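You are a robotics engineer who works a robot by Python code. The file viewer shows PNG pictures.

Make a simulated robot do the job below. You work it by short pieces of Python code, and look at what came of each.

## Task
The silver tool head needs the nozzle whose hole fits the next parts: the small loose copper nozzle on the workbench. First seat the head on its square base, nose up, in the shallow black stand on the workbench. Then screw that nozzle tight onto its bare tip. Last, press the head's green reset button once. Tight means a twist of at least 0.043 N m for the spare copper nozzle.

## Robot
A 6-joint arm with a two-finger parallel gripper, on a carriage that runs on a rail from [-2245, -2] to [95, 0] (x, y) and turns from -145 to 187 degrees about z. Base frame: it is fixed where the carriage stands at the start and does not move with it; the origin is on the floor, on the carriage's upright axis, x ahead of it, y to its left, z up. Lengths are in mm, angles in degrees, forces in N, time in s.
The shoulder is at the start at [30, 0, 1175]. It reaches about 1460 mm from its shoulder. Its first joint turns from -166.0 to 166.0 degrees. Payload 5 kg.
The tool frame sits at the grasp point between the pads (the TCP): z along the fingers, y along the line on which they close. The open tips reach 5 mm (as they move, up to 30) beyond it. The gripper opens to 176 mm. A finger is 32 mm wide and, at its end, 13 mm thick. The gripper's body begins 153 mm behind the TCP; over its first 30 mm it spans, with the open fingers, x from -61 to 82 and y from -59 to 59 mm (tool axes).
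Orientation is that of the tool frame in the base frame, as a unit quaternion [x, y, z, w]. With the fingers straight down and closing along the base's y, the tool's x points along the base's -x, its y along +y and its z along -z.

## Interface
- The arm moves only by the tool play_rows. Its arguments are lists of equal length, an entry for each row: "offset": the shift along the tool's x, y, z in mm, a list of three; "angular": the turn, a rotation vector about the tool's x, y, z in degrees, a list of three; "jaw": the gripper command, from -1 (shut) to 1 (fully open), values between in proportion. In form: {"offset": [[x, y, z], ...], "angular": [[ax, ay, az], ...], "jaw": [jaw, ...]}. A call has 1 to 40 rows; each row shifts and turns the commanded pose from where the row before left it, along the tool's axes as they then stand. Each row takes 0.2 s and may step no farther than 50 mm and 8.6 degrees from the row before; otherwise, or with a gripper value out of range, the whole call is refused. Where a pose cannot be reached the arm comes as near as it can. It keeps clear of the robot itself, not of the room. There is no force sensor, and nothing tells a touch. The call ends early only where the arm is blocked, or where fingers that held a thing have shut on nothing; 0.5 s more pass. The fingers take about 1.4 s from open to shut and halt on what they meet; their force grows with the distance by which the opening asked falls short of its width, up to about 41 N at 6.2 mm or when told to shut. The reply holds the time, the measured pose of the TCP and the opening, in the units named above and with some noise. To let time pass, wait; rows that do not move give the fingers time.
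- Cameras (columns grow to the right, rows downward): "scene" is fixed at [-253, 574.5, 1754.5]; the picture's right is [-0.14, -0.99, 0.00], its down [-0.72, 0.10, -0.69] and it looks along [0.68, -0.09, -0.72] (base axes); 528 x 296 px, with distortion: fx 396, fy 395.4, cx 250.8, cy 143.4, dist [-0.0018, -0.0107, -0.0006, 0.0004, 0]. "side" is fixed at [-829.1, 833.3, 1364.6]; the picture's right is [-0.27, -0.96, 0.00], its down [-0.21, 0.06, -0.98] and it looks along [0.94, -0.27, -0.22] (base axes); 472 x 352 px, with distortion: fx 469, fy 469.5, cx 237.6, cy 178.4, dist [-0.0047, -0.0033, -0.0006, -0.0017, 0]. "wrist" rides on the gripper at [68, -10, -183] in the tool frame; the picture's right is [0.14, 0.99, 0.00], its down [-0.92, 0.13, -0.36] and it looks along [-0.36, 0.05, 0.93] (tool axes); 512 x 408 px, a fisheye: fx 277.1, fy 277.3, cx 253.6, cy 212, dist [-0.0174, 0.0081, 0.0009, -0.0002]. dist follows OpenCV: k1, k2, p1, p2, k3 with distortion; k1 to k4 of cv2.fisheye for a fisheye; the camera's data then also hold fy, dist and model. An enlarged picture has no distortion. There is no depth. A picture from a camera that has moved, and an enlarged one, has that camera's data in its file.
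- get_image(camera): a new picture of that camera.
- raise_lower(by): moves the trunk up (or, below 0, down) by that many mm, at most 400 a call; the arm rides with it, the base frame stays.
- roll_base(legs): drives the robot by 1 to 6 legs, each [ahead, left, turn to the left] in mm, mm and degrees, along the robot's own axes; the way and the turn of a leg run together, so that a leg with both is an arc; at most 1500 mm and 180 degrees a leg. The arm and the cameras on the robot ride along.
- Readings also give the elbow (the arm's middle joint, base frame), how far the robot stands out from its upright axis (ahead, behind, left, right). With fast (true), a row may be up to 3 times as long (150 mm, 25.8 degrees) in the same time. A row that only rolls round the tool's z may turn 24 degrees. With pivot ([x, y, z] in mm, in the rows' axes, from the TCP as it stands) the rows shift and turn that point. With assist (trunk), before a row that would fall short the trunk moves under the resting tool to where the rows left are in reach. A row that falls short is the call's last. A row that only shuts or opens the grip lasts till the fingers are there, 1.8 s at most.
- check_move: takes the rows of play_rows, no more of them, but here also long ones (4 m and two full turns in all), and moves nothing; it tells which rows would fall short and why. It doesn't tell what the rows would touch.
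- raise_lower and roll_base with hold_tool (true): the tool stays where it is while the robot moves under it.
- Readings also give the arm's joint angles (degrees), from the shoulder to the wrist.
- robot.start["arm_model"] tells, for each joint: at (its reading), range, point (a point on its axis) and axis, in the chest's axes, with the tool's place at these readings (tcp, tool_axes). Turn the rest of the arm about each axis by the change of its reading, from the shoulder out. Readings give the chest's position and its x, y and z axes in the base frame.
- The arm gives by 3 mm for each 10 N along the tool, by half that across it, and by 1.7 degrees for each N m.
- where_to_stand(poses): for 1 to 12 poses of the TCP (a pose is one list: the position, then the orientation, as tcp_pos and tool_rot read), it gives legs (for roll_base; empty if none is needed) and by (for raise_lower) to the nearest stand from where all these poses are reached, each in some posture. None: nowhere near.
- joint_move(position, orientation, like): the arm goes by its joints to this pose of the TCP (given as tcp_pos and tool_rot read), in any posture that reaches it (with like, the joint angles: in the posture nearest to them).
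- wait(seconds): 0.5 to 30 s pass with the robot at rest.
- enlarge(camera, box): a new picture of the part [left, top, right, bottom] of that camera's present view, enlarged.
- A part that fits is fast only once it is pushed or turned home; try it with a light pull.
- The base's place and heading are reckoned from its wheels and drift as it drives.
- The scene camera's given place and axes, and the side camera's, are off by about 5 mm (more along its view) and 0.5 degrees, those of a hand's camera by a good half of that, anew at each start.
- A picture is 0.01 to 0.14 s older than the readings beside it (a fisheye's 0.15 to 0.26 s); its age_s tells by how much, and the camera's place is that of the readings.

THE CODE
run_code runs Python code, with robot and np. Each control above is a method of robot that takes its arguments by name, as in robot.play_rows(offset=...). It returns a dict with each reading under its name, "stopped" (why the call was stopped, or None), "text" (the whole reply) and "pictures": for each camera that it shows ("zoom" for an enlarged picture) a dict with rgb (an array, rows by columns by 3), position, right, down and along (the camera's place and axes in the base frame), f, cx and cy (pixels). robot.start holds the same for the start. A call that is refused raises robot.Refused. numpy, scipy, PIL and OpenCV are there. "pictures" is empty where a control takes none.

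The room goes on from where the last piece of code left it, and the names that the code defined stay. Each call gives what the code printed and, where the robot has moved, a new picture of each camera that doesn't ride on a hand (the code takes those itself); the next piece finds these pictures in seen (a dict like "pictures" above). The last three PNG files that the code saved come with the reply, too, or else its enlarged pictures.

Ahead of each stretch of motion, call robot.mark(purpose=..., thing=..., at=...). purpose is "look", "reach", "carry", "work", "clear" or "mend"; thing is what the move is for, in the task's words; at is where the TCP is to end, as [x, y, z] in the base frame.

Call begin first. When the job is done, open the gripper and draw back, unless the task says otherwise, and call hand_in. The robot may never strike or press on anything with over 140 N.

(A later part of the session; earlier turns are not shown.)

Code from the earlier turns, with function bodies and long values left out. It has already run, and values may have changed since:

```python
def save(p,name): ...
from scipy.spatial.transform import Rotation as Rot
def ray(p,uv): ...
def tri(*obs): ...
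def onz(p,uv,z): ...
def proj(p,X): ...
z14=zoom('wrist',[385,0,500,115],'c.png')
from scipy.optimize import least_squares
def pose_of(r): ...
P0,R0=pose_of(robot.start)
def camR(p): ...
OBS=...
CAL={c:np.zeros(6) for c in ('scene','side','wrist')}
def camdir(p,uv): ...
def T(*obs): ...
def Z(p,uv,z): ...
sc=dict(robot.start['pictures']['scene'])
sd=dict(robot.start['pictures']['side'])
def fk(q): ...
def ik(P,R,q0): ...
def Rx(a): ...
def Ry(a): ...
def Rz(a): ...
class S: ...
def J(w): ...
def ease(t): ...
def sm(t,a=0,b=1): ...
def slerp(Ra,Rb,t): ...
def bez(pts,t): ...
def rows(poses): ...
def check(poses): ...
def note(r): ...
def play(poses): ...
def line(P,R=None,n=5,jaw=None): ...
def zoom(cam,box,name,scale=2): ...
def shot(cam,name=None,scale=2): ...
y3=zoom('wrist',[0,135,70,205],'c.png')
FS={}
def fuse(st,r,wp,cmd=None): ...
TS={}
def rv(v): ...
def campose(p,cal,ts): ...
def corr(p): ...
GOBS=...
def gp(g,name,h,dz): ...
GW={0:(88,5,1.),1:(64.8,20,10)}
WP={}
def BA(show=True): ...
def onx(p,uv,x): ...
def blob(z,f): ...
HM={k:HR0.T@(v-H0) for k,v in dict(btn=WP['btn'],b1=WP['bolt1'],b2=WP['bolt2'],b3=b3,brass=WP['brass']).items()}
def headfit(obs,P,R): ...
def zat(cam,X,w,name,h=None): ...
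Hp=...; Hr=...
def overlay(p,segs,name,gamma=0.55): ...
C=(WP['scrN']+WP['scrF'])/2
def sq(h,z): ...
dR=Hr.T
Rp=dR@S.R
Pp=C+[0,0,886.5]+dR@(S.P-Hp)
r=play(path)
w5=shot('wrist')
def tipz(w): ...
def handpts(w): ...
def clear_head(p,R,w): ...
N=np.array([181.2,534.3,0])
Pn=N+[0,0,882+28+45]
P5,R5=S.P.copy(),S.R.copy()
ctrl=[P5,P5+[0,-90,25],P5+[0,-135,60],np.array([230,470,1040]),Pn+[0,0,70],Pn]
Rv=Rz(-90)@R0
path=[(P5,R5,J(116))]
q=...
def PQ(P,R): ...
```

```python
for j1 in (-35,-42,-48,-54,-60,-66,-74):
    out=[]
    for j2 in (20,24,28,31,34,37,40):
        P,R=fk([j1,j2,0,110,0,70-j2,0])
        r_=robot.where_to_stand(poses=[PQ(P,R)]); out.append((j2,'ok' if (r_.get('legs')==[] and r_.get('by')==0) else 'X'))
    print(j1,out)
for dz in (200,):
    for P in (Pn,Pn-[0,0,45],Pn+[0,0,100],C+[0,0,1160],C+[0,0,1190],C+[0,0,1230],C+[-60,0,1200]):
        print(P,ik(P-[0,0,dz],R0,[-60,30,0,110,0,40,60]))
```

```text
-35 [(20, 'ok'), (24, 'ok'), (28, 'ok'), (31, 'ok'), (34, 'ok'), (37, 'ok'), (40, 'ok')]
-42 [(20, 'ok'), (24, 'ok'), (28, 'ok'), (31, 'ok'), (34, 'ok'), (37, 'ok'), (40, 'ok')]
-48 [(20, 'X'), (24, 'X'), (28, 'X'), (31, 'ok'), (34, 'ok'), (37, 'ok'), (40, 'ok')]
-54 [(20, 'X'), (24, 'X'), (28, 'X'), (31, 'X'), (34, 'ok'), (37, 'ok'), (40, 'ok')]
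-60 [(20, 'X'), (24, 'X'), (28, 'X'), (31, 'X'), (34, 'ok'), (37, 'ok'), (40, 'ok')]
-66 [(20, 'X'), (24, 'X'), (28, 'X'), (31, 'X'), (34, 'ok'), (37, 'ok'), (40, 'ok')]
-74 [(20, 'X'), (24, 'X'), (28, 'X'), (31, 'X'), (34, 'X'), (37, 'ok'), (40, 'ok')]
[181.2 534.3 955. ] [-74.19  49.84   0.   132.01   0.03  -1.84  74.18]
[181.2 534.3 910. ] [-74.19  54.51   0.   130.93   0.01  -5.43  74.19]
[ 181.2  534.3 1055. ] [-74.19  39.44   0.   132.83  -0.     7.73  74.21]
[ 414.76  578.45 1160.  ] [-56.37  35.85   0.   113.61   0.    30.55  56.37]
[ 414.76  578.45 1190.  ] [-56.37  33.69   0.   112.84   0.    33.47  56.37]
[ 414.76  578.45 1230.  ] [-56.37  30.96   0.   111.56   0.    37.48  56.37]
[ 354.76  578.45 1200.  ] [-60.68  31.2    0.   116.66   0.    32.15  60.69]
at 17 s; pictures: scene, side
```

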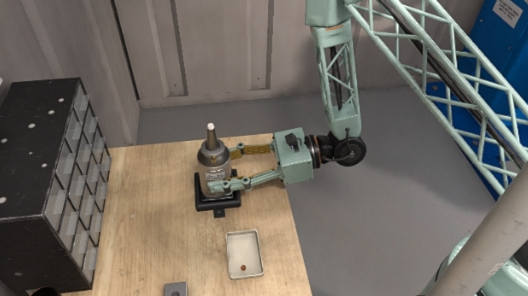

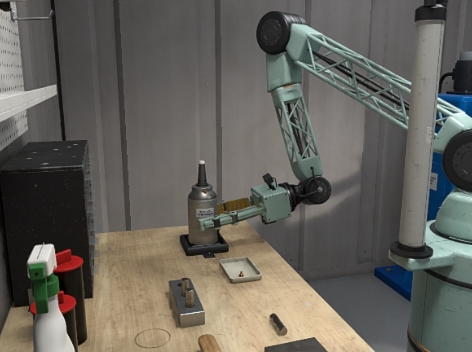

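```python
Pe=np.array([440,478,1005.]); Re=Rx(35)@Rv
ctrl=[P5,P5+[0,-50,14],Pe+[-18,12,-10],Pe]
path=[(P5,R5,J(116))]+[(bez(ctrl,ease(t)),slerp(R5,Re,ease(t)),J(116)) for t in np.linspace(0,1,11)[1:]]
q=S.last['joint angles']
for p,R,j in path: q=ik(p,R,q); print(p,q,clear_head(p,R,116))
print([clear_head(Pe-[d,0,0],Re,116) for d in range(0,300,20)])
check(path)
for P in (Pn,Pn-[0,0,45],Pn+[60,10,80],C+[0,0,1160],C+[-60,0,1200]): print(P,ik(P+[300,0,0],R0,[-60,30,0,110,0,40,60]))
```

```text
[415.05 569.17 964.34] [-32.27  58.56   0.   142.43 124.06  92.01 -17.49] (16.6, 930)
[415.06 565.54 965.37] [-31.99  57.74   0.   142.86 124.13  90.65 -17.22] (16.6, 934)
[415.24 555.41 968.42] [-31.3   55.3    0.   143.94 124.35  86.6  -16.28] (16.3, 946)
[415.97 540.88 973.26] [-30.53  51.37   0.   145.15 124.65  80.01 -14.34] (16.4, 950)
[417.71 524.65 979.42] [-30.12  46.32   0.   145.86 124.71  71.27 -11.1 ] (19.5, 954)
[420.77 509.34 986.17] [-30.36  40.88   0.   145.58 123.94  61.14  -6.4 ] (24.7, 960)
[425.13 496.74 992.64] [-31.26  35.98   0.   144.28 121.69  50.8   -0.34] (30.2, 965)
[430.24 487.64 998.05] [-32.53  32.27   0.   142.33 117.68  41.63   6.8 ] (34.6, 970)
[ 435.14  481.91 1001.96] [-33.78  29.93   0.   140.33 112.43  34.7   14.27] (37.4, 973)
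[ 438.7   478.91 1004.25] [-34.67  28.73   0.   138.85 107.62  30.56  20.34] (38.9, 976)
[ 440.  478. 1005.] [-34.99  28.38   0.   138.31 105.63  29.21  22.75] (39.4, 977)
[(39.4, 977), (49.4, 977), (44.2, 977), (36.0, 977), (32.5, 977), (32.5, 977), (36.2, 977), (44.5, 977), (55.0, 977), (66.4, 977), (80.0, 977), (95.2, 977), (111.5, 977), (128.6, 977), (146.3, 977)]
rows 11 max step 17.4 7.0
every row is in reach
[181.2 534.3 955. ] [-49.82  36.46   0.   113.1    0.    30.44  49.82]
[181.2 534.3 910. ] [-49.82  39.85   0.   113.89   0.    26.27  49.82]
[ 241.2  544.3 1035. ] [-46.79  33.93   0.   104.32   0.    41.76  46.8 ]
[ 414.76  578.45 1160.  ] [-40.19  39.68   0.    74.71   0.    65.61  40.19]
[ 354.76  578.45 1200.  ] [-42.79  34.41   0.    79.89   0.    65.7   42.8 ]
at 17 s; pictures: scene, side
```

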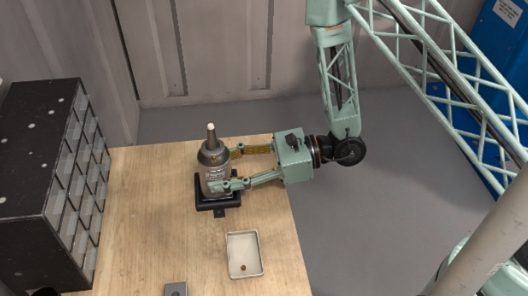

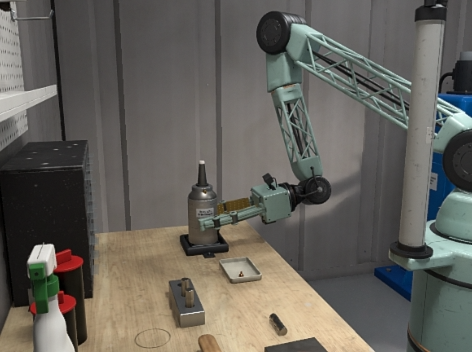

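```python
robot.mark(purpose='clear',thing='silver tool head',at=Pe.tolist())
r=play(path)
w6=shot('wrist','a.png'); fuse(S.n,r,w6,(S.P,S.R))
u1=zat('scene',C+[0,0,1105],88,'b.png')
u2=zat('side',C+[0,0,1100],79,'c.png')
```

```text
st 6 t 20.1 stopped None pos [ 440.5  478.6 1006.6] err [0.5 0.6 1.6] rot err [0.13 0.05 0.1 ] w 115.8 q [-35.0, 28.3, 0.0, 138.3, 105.4, 29.3, 23.0]
fuse [ 439.74  478.49 1005.95] [array([0.76, 0.11, 0.65]), array([-0.69,  0.39,  0.2 ]), array([-0.32, -0.02,  0.09]), array([ 0.26, -0.49, -0.95])] [array([0.03, 0.01, 0.06]), array([ 0.08, -0.  , -0.03]), array([-0.01,  0.03,  0.01]), array([-0.1 , -0.04, -0.04])]
at 20 s; pictures: scene, side, a.png, b.png, c.png
```

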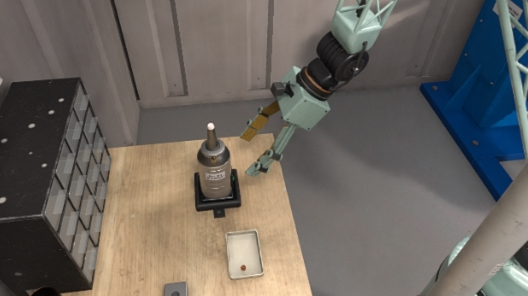

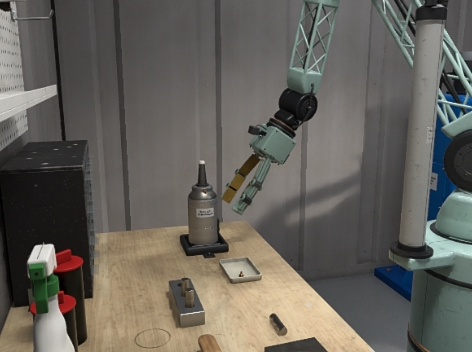

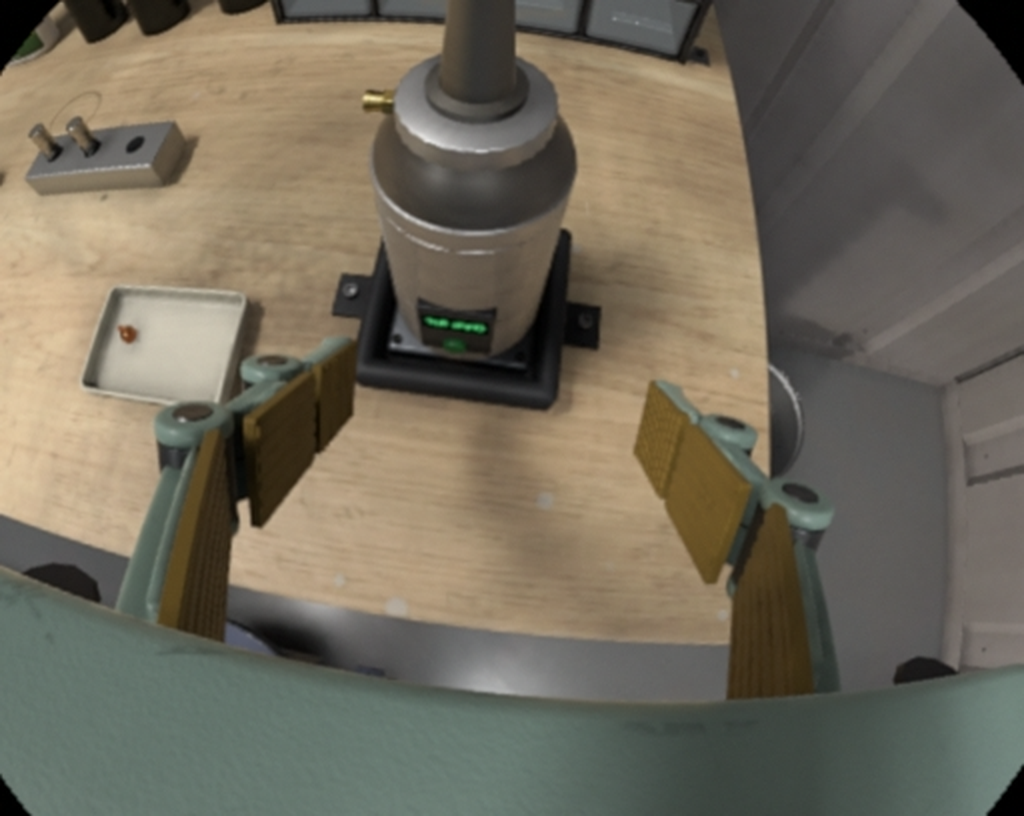

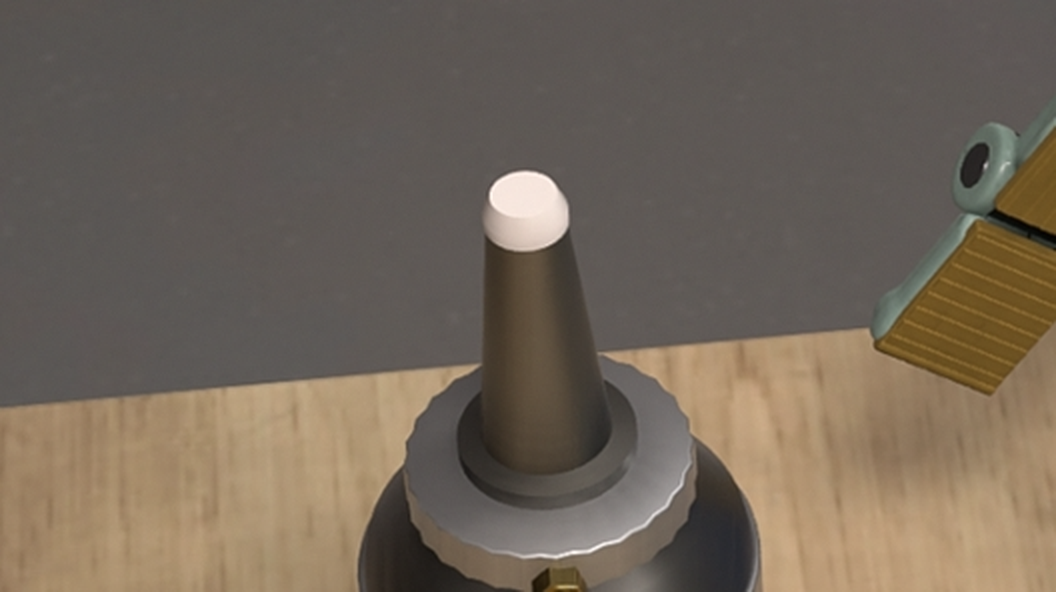

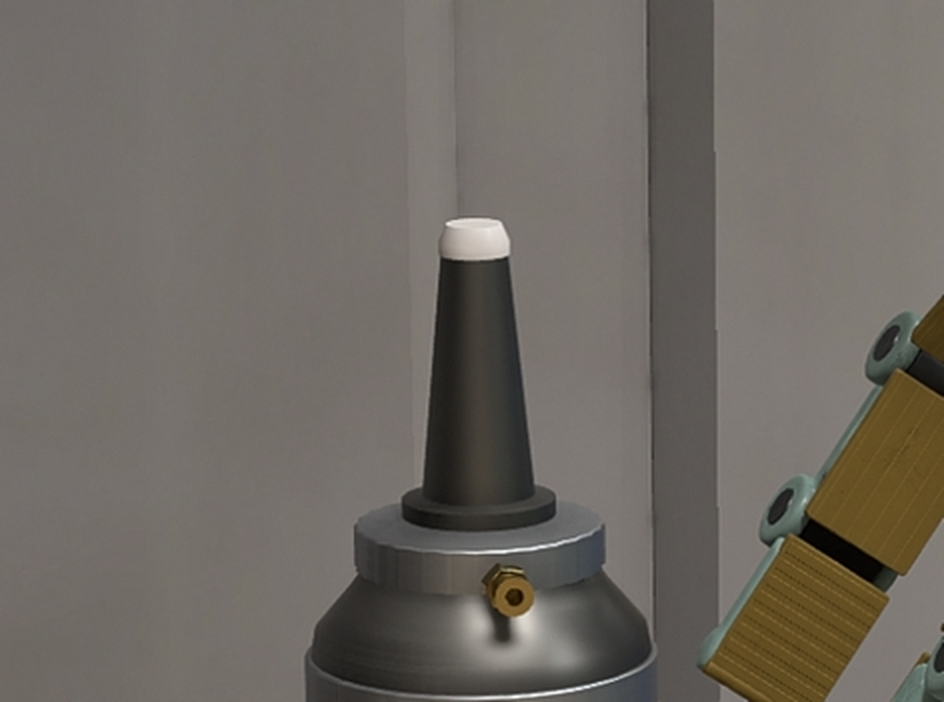

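```python
u3=zoom('wrist',[160,100,310,250],'a.png')
u4=zoom('wrist',[38,130,128,220],'b.png')
u5=zat('side',C+[-20,-20,930],80,'c.png')
```

```text
at 20 s; pictures: a.png, b.png, c.png
```

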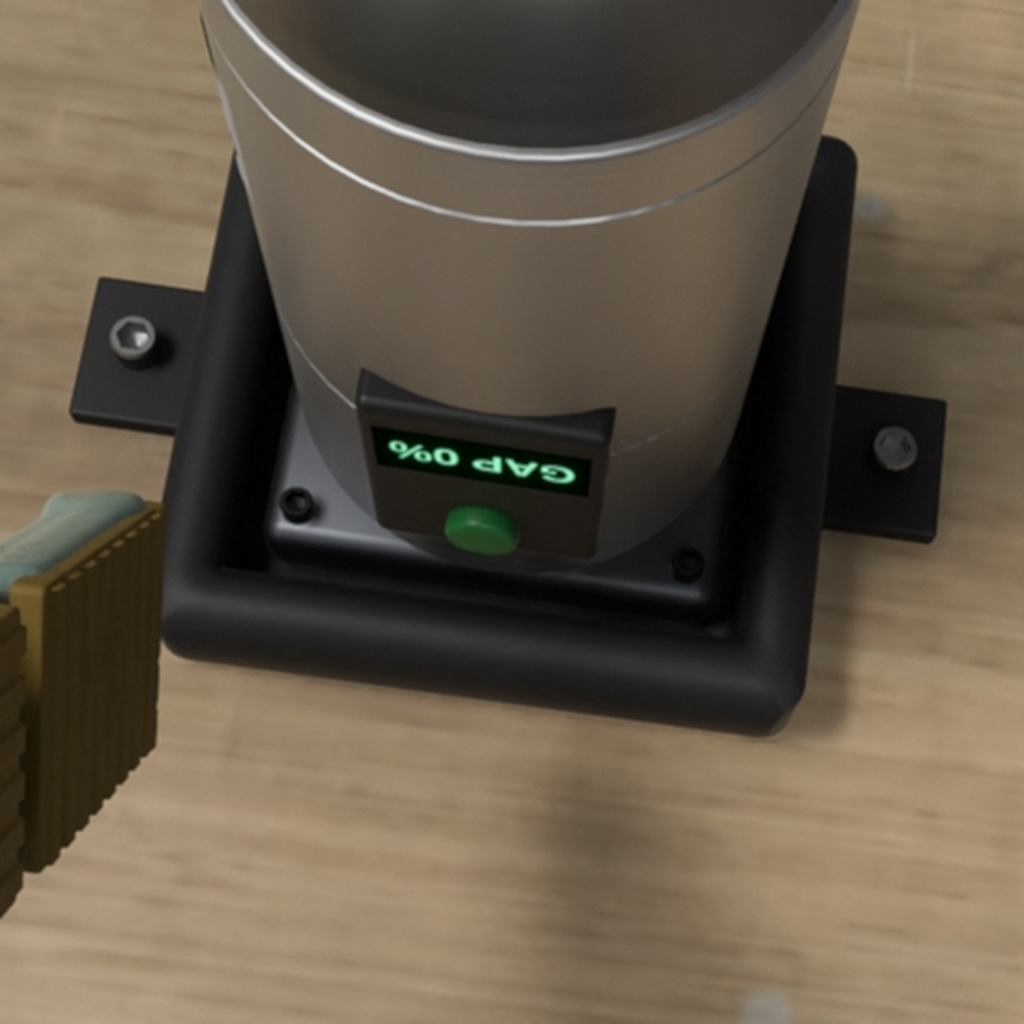

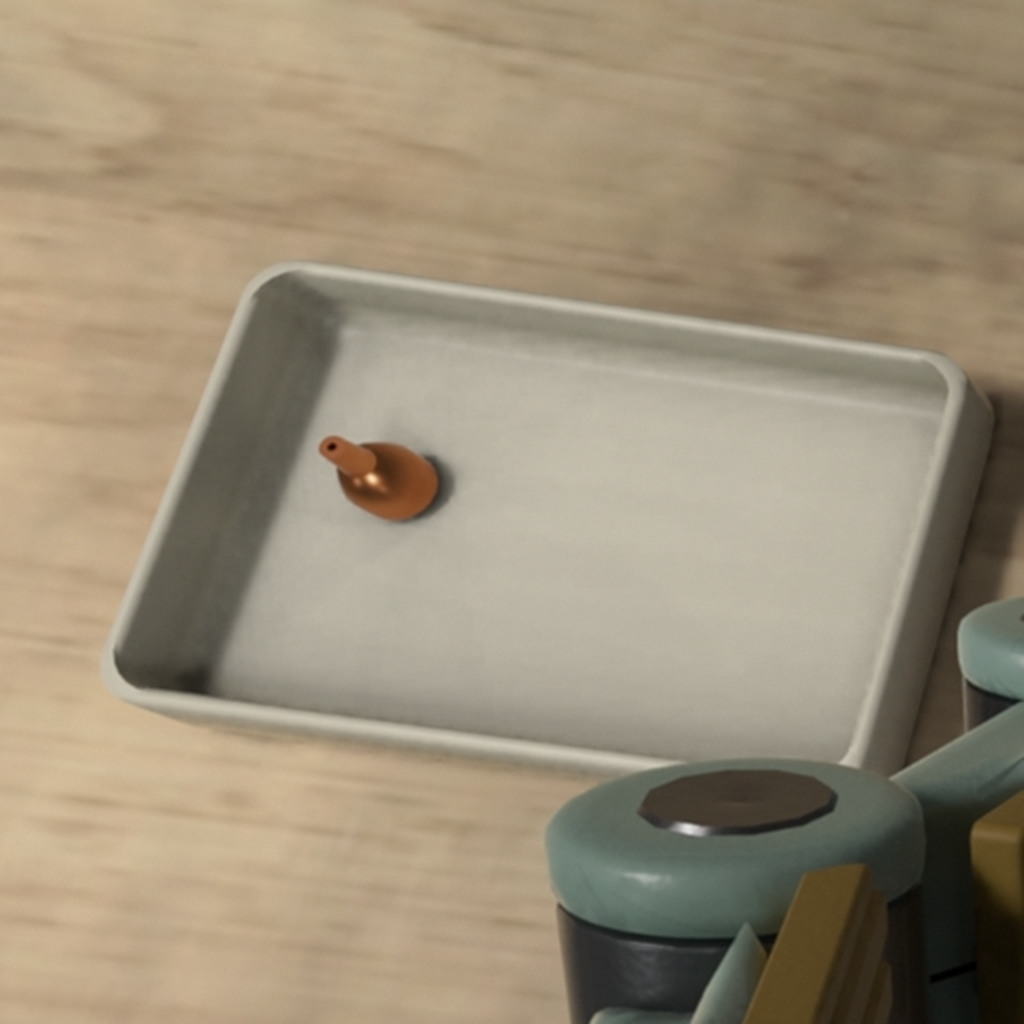

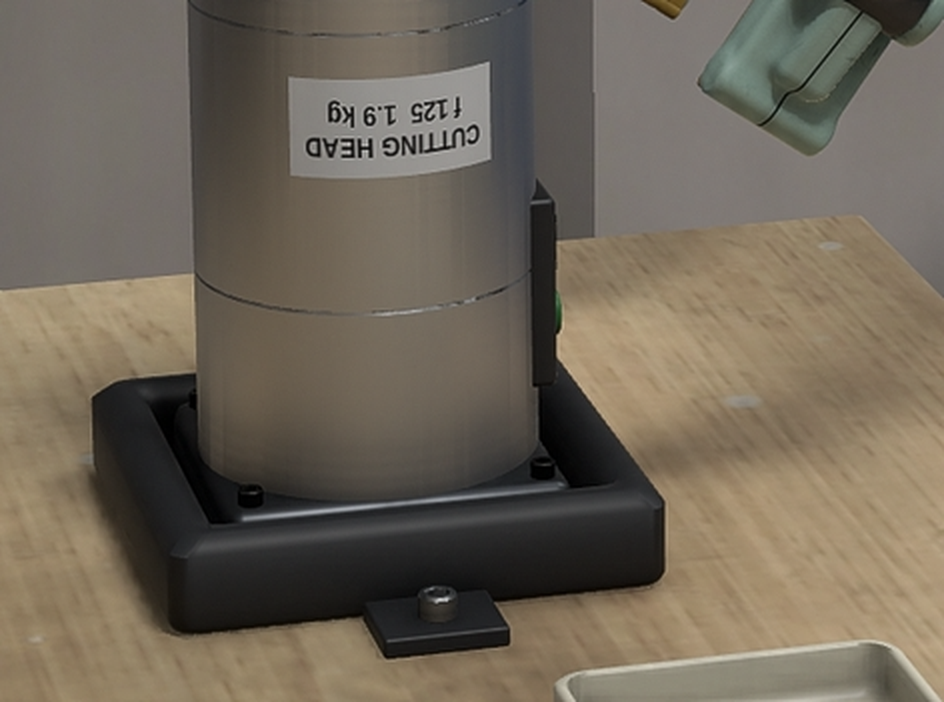

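```python
u6=zat('scene',N+[0,0,890],40,'a.png')
u7=zat('side',N+[0,0,890],30,'b.png')
u8=zat('wrist',N+[0,0,890],30,'c.png')
```

```text
at 20 s; pictures: a.png, b.png, c.png
```

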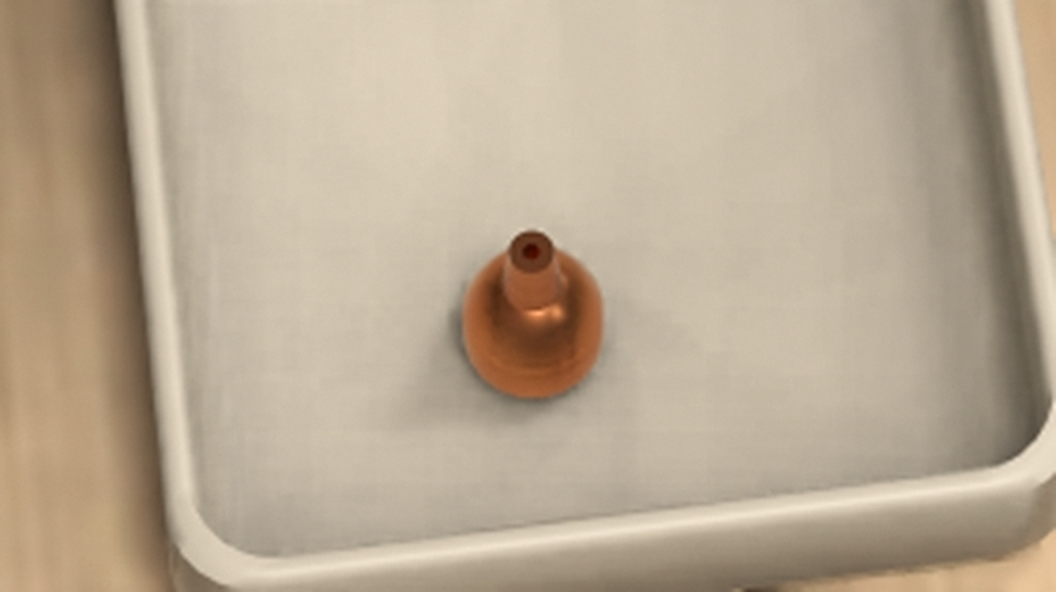

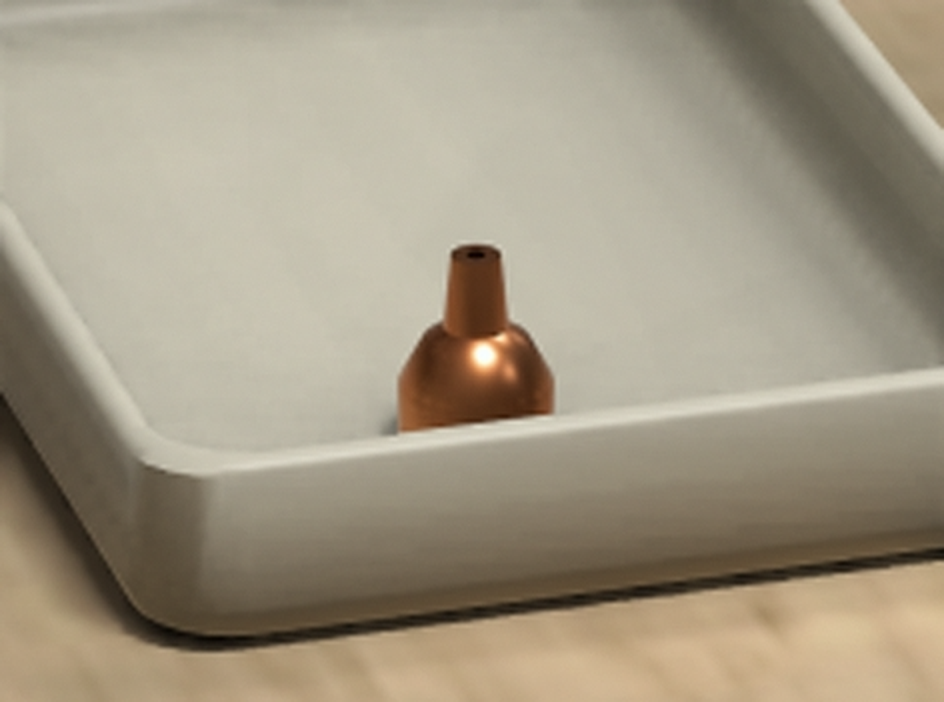

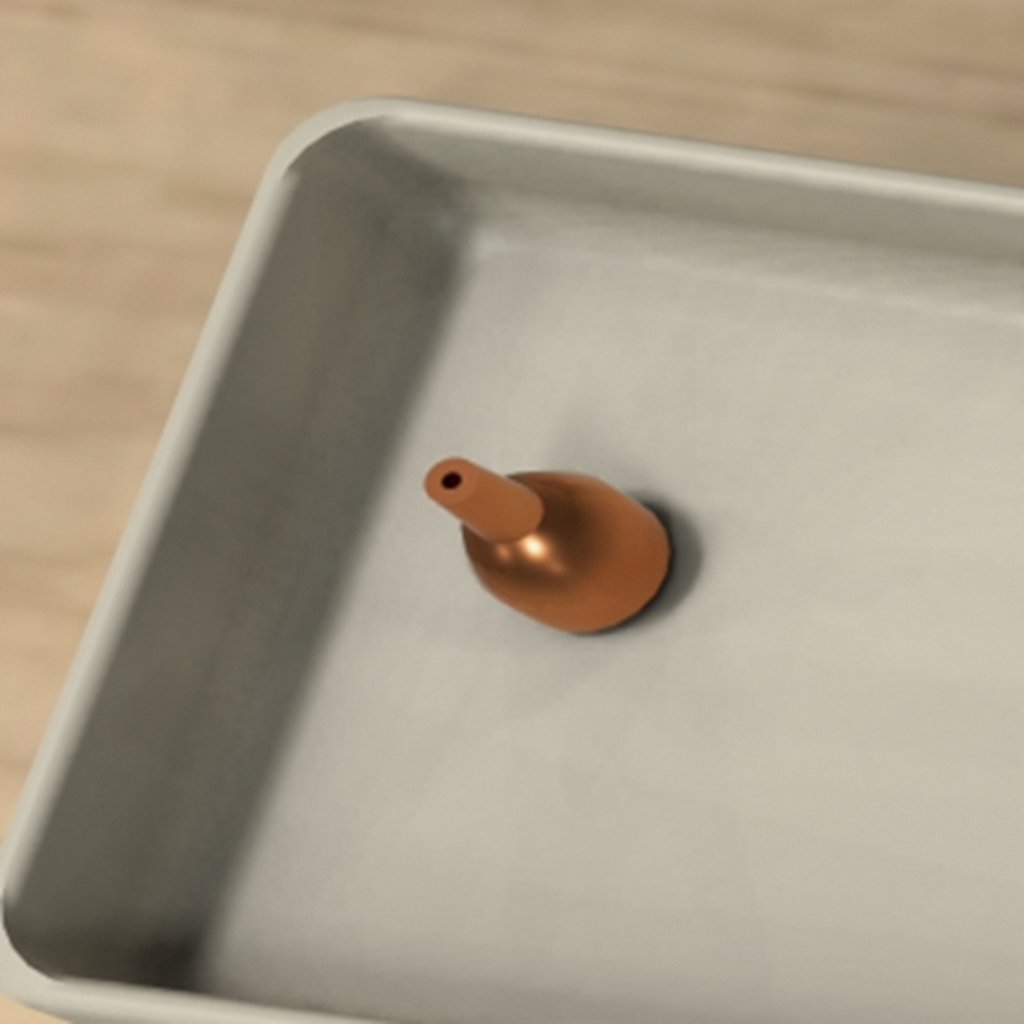

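```python
OBS['noz']=[(u6,(531,251)),(u7,(475.5,254)),(u8,(451,480.5)),(y3,(346,538)),(z14,(477,328))]
OBS['scrN'].append((u3,(133,338))); OBS['scrF'].append((u3,(896,448))); OBS['spot'].append((u3,(766,1012)))
OBS['tip6']=[(u1,(523.5,194.5)),(u2,(474,223.5))]
OBS['b2_6']=[(u3,(296,504)),(u5,(542,461))]
for k in ('tr1','tr2','tr3','tr4'): del OBS[k]
GW[6]=(58.2,23,5)
GOBS+=[('t++',u1,(873,347)),('t+-',u1,(991,396)),('d+',u1,(975,165)),('d+',u2,(783,504)),('m+',u2,(888,341)),('t++',u2,(699,669)),('t-+',u3,(164,503)),('t--',u3,(157,746)),('m-',u4,(738,799)),('d-',w6,(272,361)),('d+',w6,(731,425)),('m+',w6,(800,493))]
BA()
Hp,Hr=headfit([('tip',u1,(523.5,194.5)),('tip',u2,(474,223.5)),('b2',u3,(296,504)),('b2',u5,(542,461)),('b3',u5,(250,489)),('brass',u2,(514,597)),('b1',u3,(688,564)),('btn',u3,(480,539))],C+[0,0,889],np.eye(3))
print(Hp,Rot.from_matrix(Hr).as_euler('xyz',degrees=True),'button',Hp+Hr@HM['btn'])
def circ(c,r): return [np.array(c)+[r*np.cos(a),r*np.sin(a),0] for a in np.linspace(0,2*np.pi,40)]
n=WP['noz']
def nozsegs(n): return [(circ(n,1.9),(0,255,0)),(circ(n-[0,0,11.5],5.9),(0,0,255)),(circ(n-[0,0,15],5.9),(255,0,0))]
for p,f in ((u6,'a.png'),(u7,'b.png'),(u8,'c.png')): overlay(p,nozsegs(n),f,1)
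print([Z(u4,uv,895.3) for uv in [(190,465),(600,314),(400,715)]])
```

```text
cost 38.51590290654083 381
scene [ 0.19 -2.28  4.05  0.31 -0.18 -0.3 ] [1.46 2.07 1.46 0.11 0.08 0.05]
side [ 1.47 -0.27 -1.96 -0.01  0.01  0.07] [1.77 1.98 2.17 0.08 0.07 0.07]
wrist [ 4.1   1.23 -1.83  0.29 -0.12 -0.27] [0.27 0.35 0.54 0.08 0.07 0.04]
g [ 17.13  17.31 -44.93  18.37 -94.65  15.92] {0: array([88.62,  3.83]), 1: array([65.14, 19.73]), 6: array([58.5, 22.3])}
[[ 0.21  0.23 -0.05  0.   -0.03 -0.03]
 [ 0.07  0.01  0.05 -0.02  0.01 -0.02]
 [ 0.    0.   -0.    0.   -0.    0.  ]
 [-0.    0.    0.   -0.   -0.    0.  ]
 [-0.04 -0.34 -0.2  -0.01 -0.   -0.  ]
 [ 0.    0.    0.   -0.    0.    0.  ]
 [-0.29  0.14  0.18  0.04 -0.   -0.02]]
[(('m+', 'wrist', 1), np.float64(2.6)), (('blk1', 'wrist', 0), np.float64(2.4)), (('t++', 'wrist', 1), np.float64(2.4)), (('t+-', 'wrist', 1), np.float64(1.9)), (('t++', 'side', 6), np.float64(1.7))]
noz [180.96 534.17 898.91] [0.64 0.54 0.62]
scrN [340.91 578.21 890.53] [0.44 0.47 0.55]
scrF [488.84 578.37 890.21] [0.37 0.45 0.59]
btn [584.57 593.49 968.58] [0.42 0.45 0.58]
spot [476.5  466.79 879.56] [0.4  0.44 0.66]
spot2 [365.15 668.15 879.69] [0.52 0.54 0.63]
brass [544.23 714.16 920.83] [1.19 0.6  1.  ]
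blk1 [153.99 663.93 909.3 ] [0.74 0.64 0.74]
blk2 [154.1  712.2  908.96] [0.73 0.66 0.75]
bolt1 [620.07 568.34 957.14] [0.5  0.5  0.65]
bolt2 [549.15 568.14 957.07] [0.45 0.48 0.6 ]
tip4 [ 416.21  584.57 1167.02] [1.23 0.51 0.79]
b2_4 [380.56 539.64 943.72] [0.46 0.48 0.58]
b3_4 [380.16 610.49 940.83] [0.93 0.53 0.87]
br4 [ 375.29  581.25 1087.95] [1.06 0.51 0.8 ]
tip6 [ 416.38  578.41 1130.14] [1.15 0.5  0.8 ]
b2_6 [379.73 543.32 905.29] [0.52 0.53 0.69]
res [0.22 0.16 0.14 0.38 0.2  0.5  0.21 0.28]
[415.43 578.34 888.57] [ 0.01  0.19 -0.6 ] button [415.05 531.34 930.7 ]
[array([157.18, 529.07, 895.3 ]), array([212.13, 565.91, 895.3 ]), array([202.18, 492.24, 895.3 ])]
at 20 s; pictures: a.png, b.png, c.png
```

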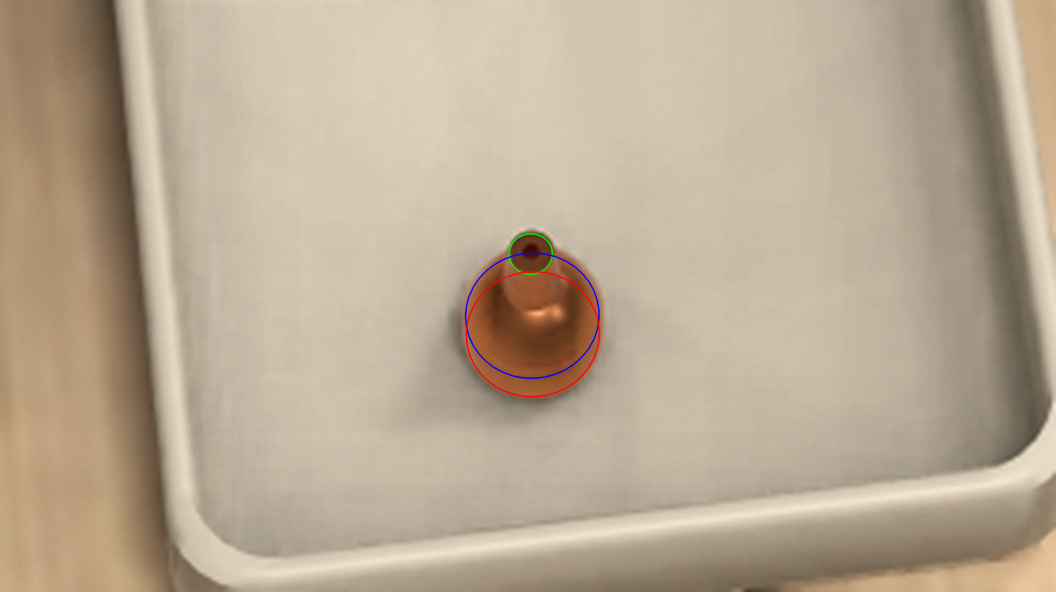

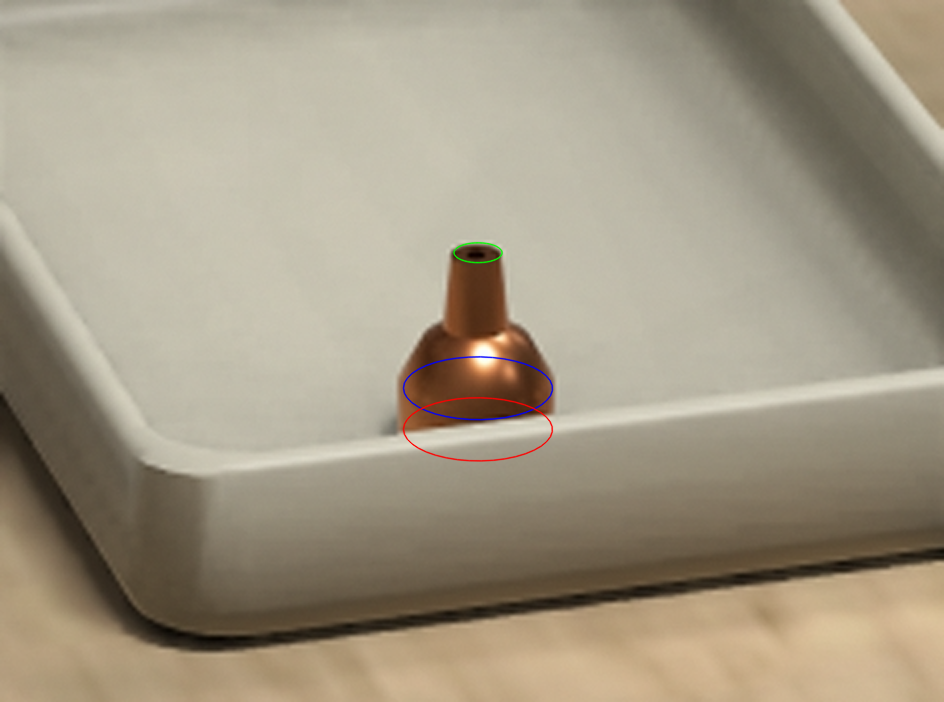

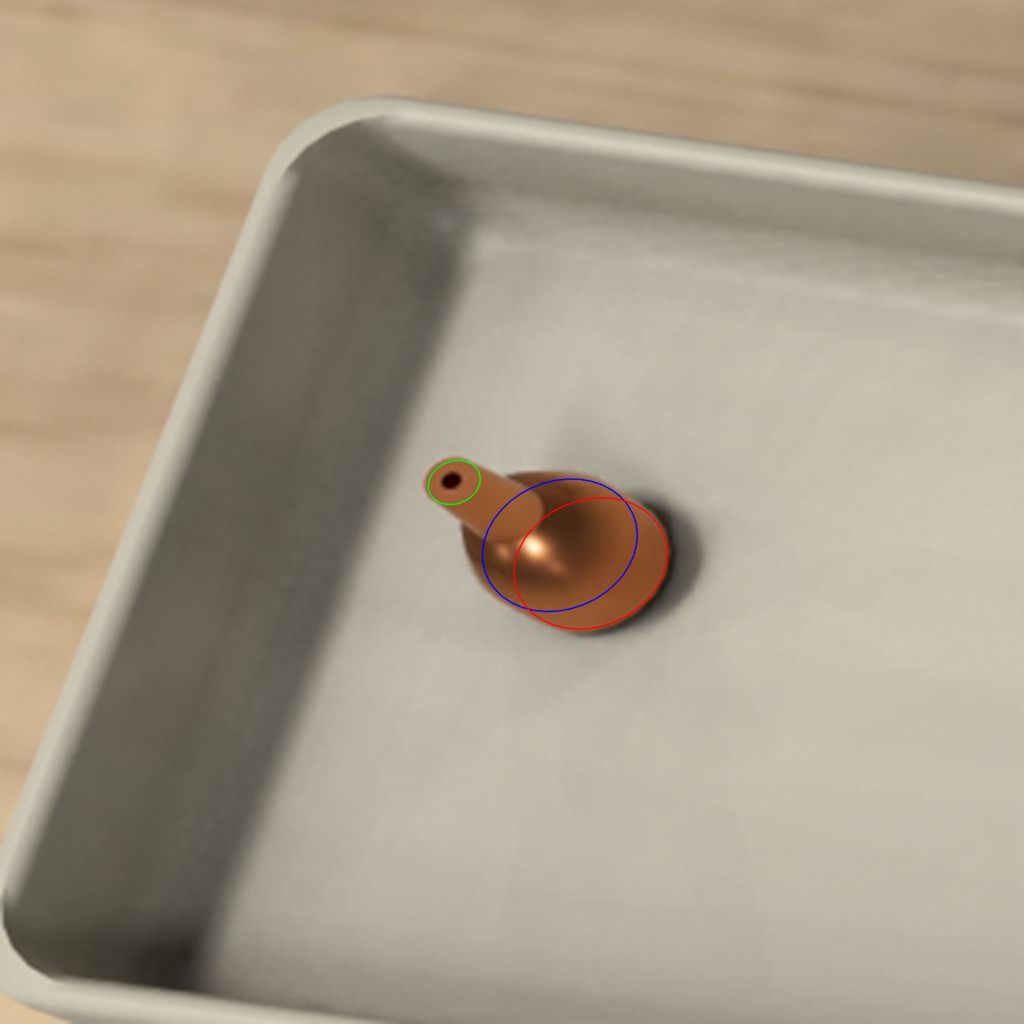

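```python
N=WP['noz']*[1,1,0]
robot.mark(purpose='reach',thing='small loose copper nozzle',at=(N+[0,0,912]).tolist())
r=robot.roll_base(legs=[[-300,0,0]]); print(r['text'])
S.P=S.P+[-300,0,0]; note(r)
w7=shot('wrist','a.png')
```

```text
time_s: 22.3
tcp_pos: [141.8, 479.2, 1004.8]
tool_rot: [0.674, 0.674, 0.214, -0.213]
grip_width: 115.8
joint angles: [-35.0, 28.3, 0.0, 138.4, 105.9, 29.3, 22.6]
elbow: [16.2, 197.9, 1725.5]
trunk travel left (down, up): [-142.0, 208.0]
robot x, y, heading: [-297.3, -0.3, 0.1]
stands out: [622.0, 2178.0, 505.0, 247.0]
chest position: [-296.9, -0.3, 1175.0]
chest axes: [[1.0, 0.0015, -0.0001], [-0.0015, 1.0, 0.0], [0.0001, 0.0, 1.0]]
st 7 t 22.3 stopped None pos [ 141.8  479.2 1004.8] err [ 1.8  1.2 -0.2] rot err [ 0.15 -0.08 -0.02] w 115.8 q [-35.0, 28.3, 0.0, 138.4, 105.9, 29.3, 22.6]
at 22 s; pictures: scene, side, a.png
```

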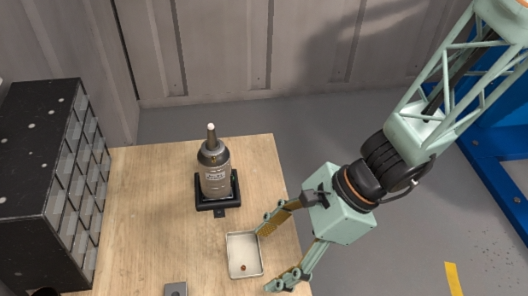

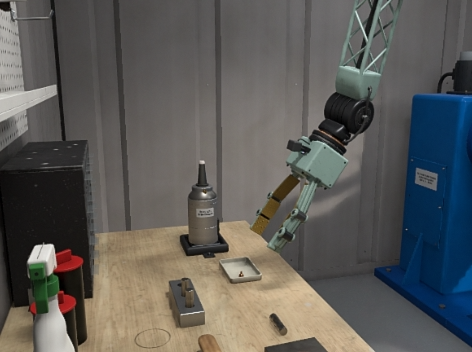

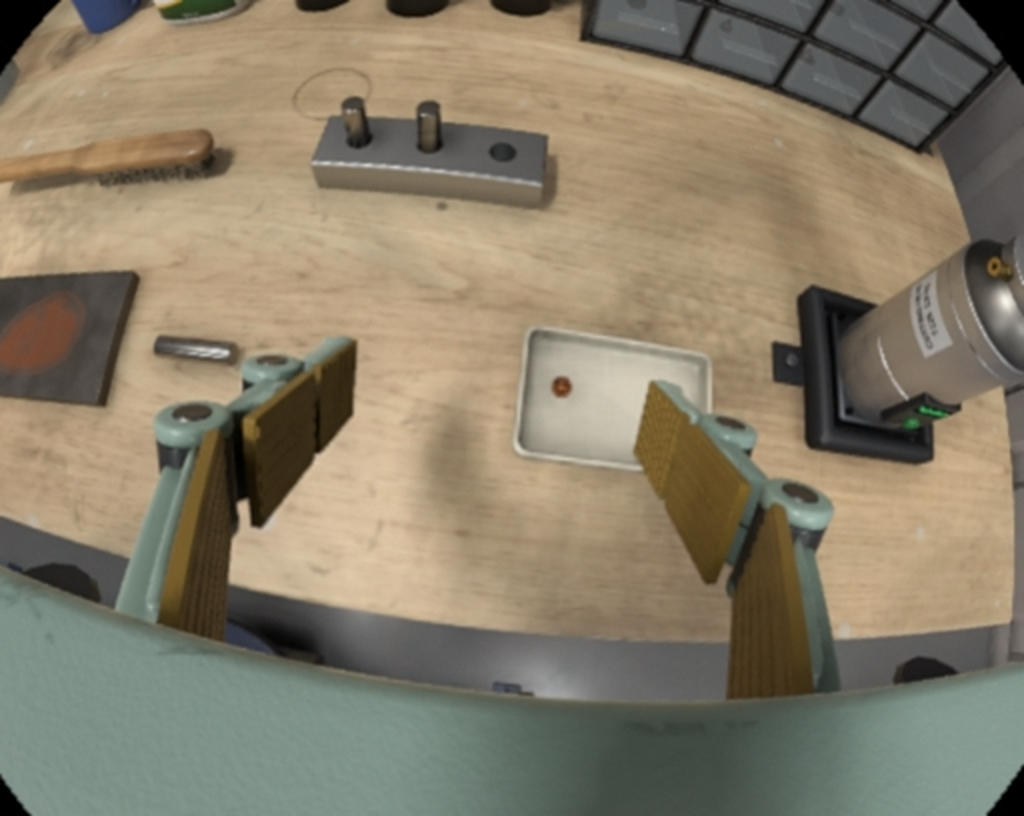

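```python
s1=zoom('wrist',[240,150,330,240],'a.png')
s2=zoom('scene',[235,205,335,296],'b.png')
s3=zoom('wrist',[370,130,480,240],'c.png')
```

```text
at 22 s; pictures: a.png, b.png, c.png
```

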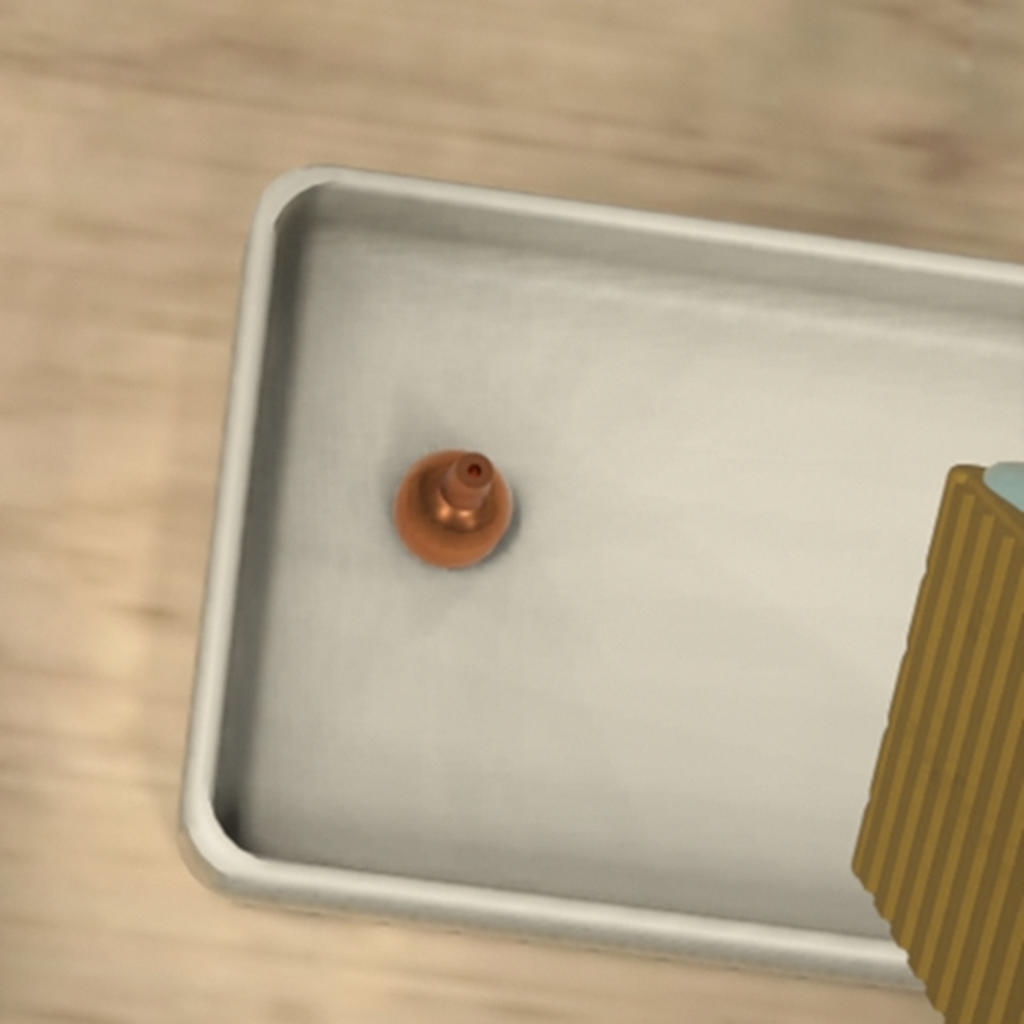

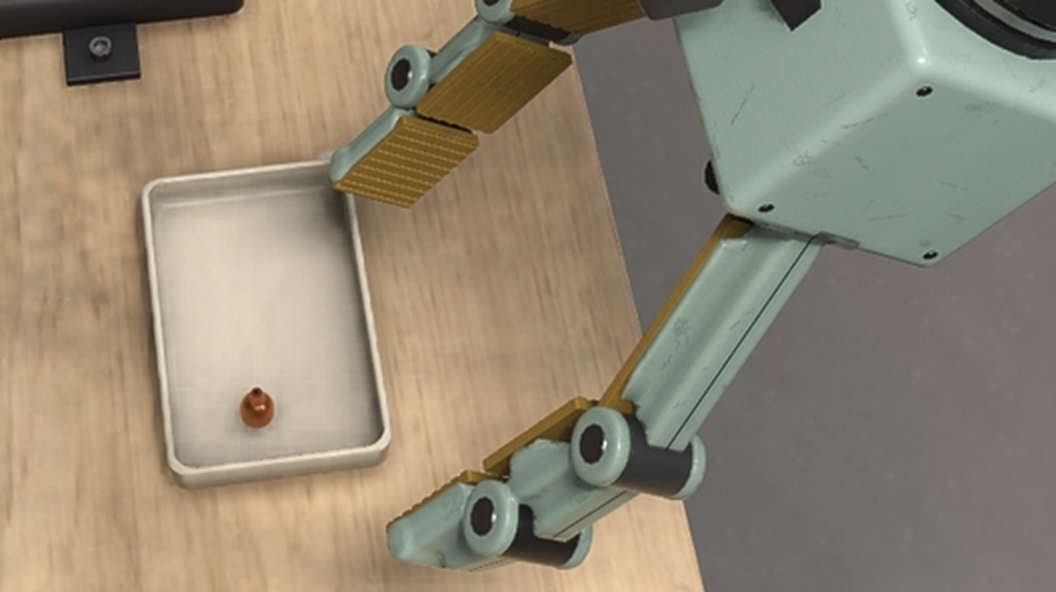

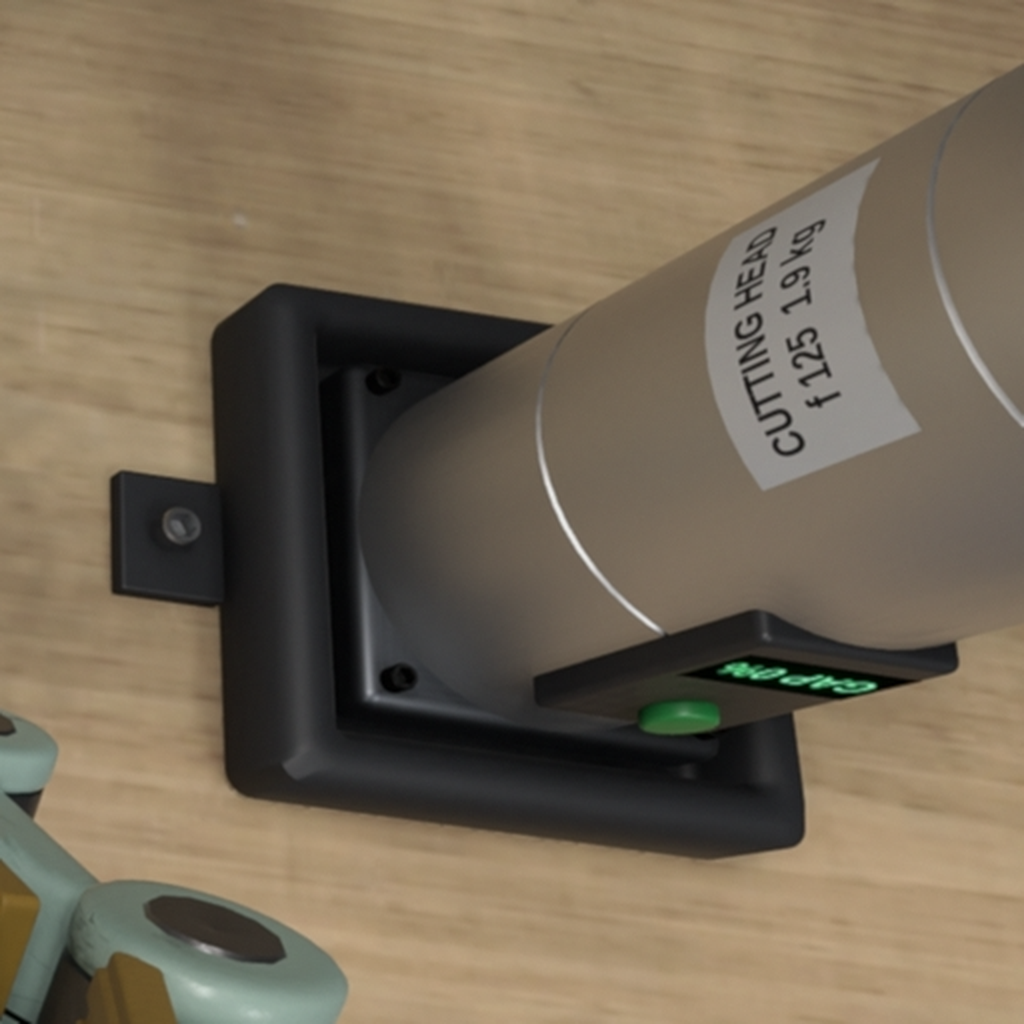

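```python
_fk=fk
BOFF=np.array([-298.,0,0])
def fk(q):
    p,r=_fk(q); return p+BOFF,r
fuse(7,S.last,w7)
def BA(show=True):
    names=list(OBS); used={p['st'] for n in names for p,_ in OBS[n] if p['cam']=='wrist'}|{p['st'] for _,p,_ in GOBS}
    sts=[k for k in FS if k in used]; gs=list(GW)
    X0=np.concatenate([CAL['scene'],CAL['side'],CAL['wrist'],S.g,np.zeros(6*len(sts))]+[GW[k][:2] for k in gs]+[T(*OBS[n])[0] for n in names]+[np.zeros(3)])
    ob=[(i,p,camdir(p,uv)) for i,n in enumerate(names) for p,uv in OBS[n]]
    gob=[(n,p,camdir(p,uv)) for n,p,uv in GOBS]
    i1=24+6*len(sts); i2=i1+2*len(gs); piv=np.array([300,550,0.])
    def dr(k,P,R,b):
        if k<7: return P,R
        M=rv([0,0,b[2]]); return piv+M@(P-piv)+[b[0],b[1],0],M@R
    def unpack(x):
        cal={'scene':x[:6],'side':x[6:12],'wrist':x[12:18]}; d=x[24:i1].reshape(-1,6)
        ts={k:dr(k,FS[k][0]+d[i,:3],rv(d[i,3:])@FS[k][1],x[-3:]) for i,k in enumerate(sts)}
        return cal,x[18:24],d,ts,dict(zip(gs,x[i1:i2].reshape(-1,2))),x[i2:-3].reshape(-1,3)
    def res(x):
        cal,g,d,ts,gw,X=unpack(x); cache={}; out=[]
        def one(p,dd,W,k=1):
            key=(p['cam'],p['st'] if p['cam']=='wrist' else 0)
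            if key not in cache: cache[key]=campose(p,cal,ts)
            o,R=cache[key]; v=R.T@(W-o); n=np.linalg.norm(v)
            return (v-dd*n)/np.hypot(0.15,n*(0.0005 if p['cam']=='wrist' else 0.0002))/k
        for i,p,dd in ob: out.append(one(p,dd,X[i],2.5 if names[i][:3] in('blk','spo') else 1))
        for n,p,dd in gob:
            P,R=ts[p['st']]; out.append(one(p,dd,P+R@gp(g,n,*gw[p['st']]),(2.5 if n[0]=='t' else 1.3)*(1.5 if 'dist' in p else 1)))
        out+=[cal['scene']/[3,3,5,.3,.3,.3],cal['side']/[3,3,5,.3,.3,.3],cal['wrist']/[2,2,3,.2,.2,.2],(d/[.45,.45,.45,.06,.06,.06]).ravel(),x[-3:]/[5,3,.3]]
        for k in gs: out.append([(gw[k][0]-GW[k][0])/0.8,(gw[k][1]-GW[k][1])/GW[k][2]])
        return np.concatenate(out)
    s=least_squares(res,X0,loss='soft_l1',f_scale=2)
    sd_=np.sqrt(np.diag(np.linalg.inv(s.jac.T@s.jac))); cal,g,d,ts,gw,X=unpack(s.x)
    CAL.update(cal); TS.update(ts); WP.update(dict(zip(names,X))); S.g=g; S.gw=gw; S.drift=s.x[-3:]
    print('cost',round(s.cost,1),len(s.fun),'drift',s.x[-3:],sd_[-3:]); print('g',g,gw); print(dict(zip(sts[-4:],d[-4:])))
    lab=[(names[i],p['cam'],p['st']) for i,p,_ in ob]+[(n,p['cam'],p['st']) for n,p,_ in gob]
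    e=np.linalg.norm(s.fun[:3*len(lab)].reshape(-1,3),axis=1); print([(lab[i],round(float(e[i]),1)) for i in np.argsort(-e)[:5]])
    for i,n in enumerate(names):
        if show is True or n in show: print(n,X[i],sd_[i2+3*i:i2+3*i+3])
OBS['noz'].append((s1,(474,469))); OBS['scrN'].append((s3,(181,525))); OBS['spot2'].append((s3,(240,220))); OBS['b2_6'].append((s3,(404,676)))
OBS['btn6']=[(u3,(480,539)),(s3,(682,724))]
GW[7]=(58.5,22.3,1)
GOBS+=[('d+',s2,(402,74)),('d-',s2,(483,516)),('m-',s2,(592,443)),('t++',s2,(331,189)),('t+-',s2,(408,208)),('m+',s3,(215,929)),('t++',s1,(948,466)),('t+-',s1,(851,865))]
BA(('noz','tip6','btn6'))
print(TS[7][0],TS[7][0]-TS[6][0],Rot.from_matrix(TS[7][1]@S.R.T).as_rotvec(degrees=True))
```

```text
fuse [ 142.14  478.89 1005.27] [array([-0.34,  0.31, -0.47]), array([ 0.78,  0.39, -0.16]), array([-0.44, -0.69,  0.63])] [array([ 0.02, -0.03,  0.02]), array([-0.01, -0.01,  0.05]), array([-0.01,  0.04, -0.07])]
cost 49.8 416 drift [ 0.12 -0.18 -0.02] [0.73 0.62 0.1 ]
g [ 17.11  17.38 -44.99  18.5  -94.74  15.89] {0: array([88.52,  3.71]), 1: array([65.18, 19.76]), 6: array([58.37, 22.08]), 7: array([58.57, 22.28])}
{1: array([ 0.14,  0.04, -0.08, -0.02,  0.01, -0.01]), 4: array([-0.03, -0.41, -0.17, -0.01, -0.01, -0.  ]), 6: array([-0.36,  0.26, -0.02,  0.06, -0.02, -0.01]), 7: array([ 0.  , -0.  ,  0.55, -0.01, -0.  , -0.  ])}
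[(('m+', 'wrist', 1), 2.7), (('scrN', 'scene', 0), 2.7), (('noz', 'wrist', 7), 2.0), (('t++', 'wrist', 1), 1.7), (('t++', 'side', 6), 1.7)]
noz [181.22 534.02 898.82] [0.52 0.45 0.49]
tip6 [ 415.74  578.35 1130.3 ] [0.83 0.39 0.6 ]
btn6 [414.86 531.25 931.26] [0.37 0.42 0.64]
[ 142.24  478.76 1005.82] [-297.15    0.02   -0.1 ] [ 0.13 -0.06 -0.06]
at 22 s; pictures: none, as the robot has not moved
```

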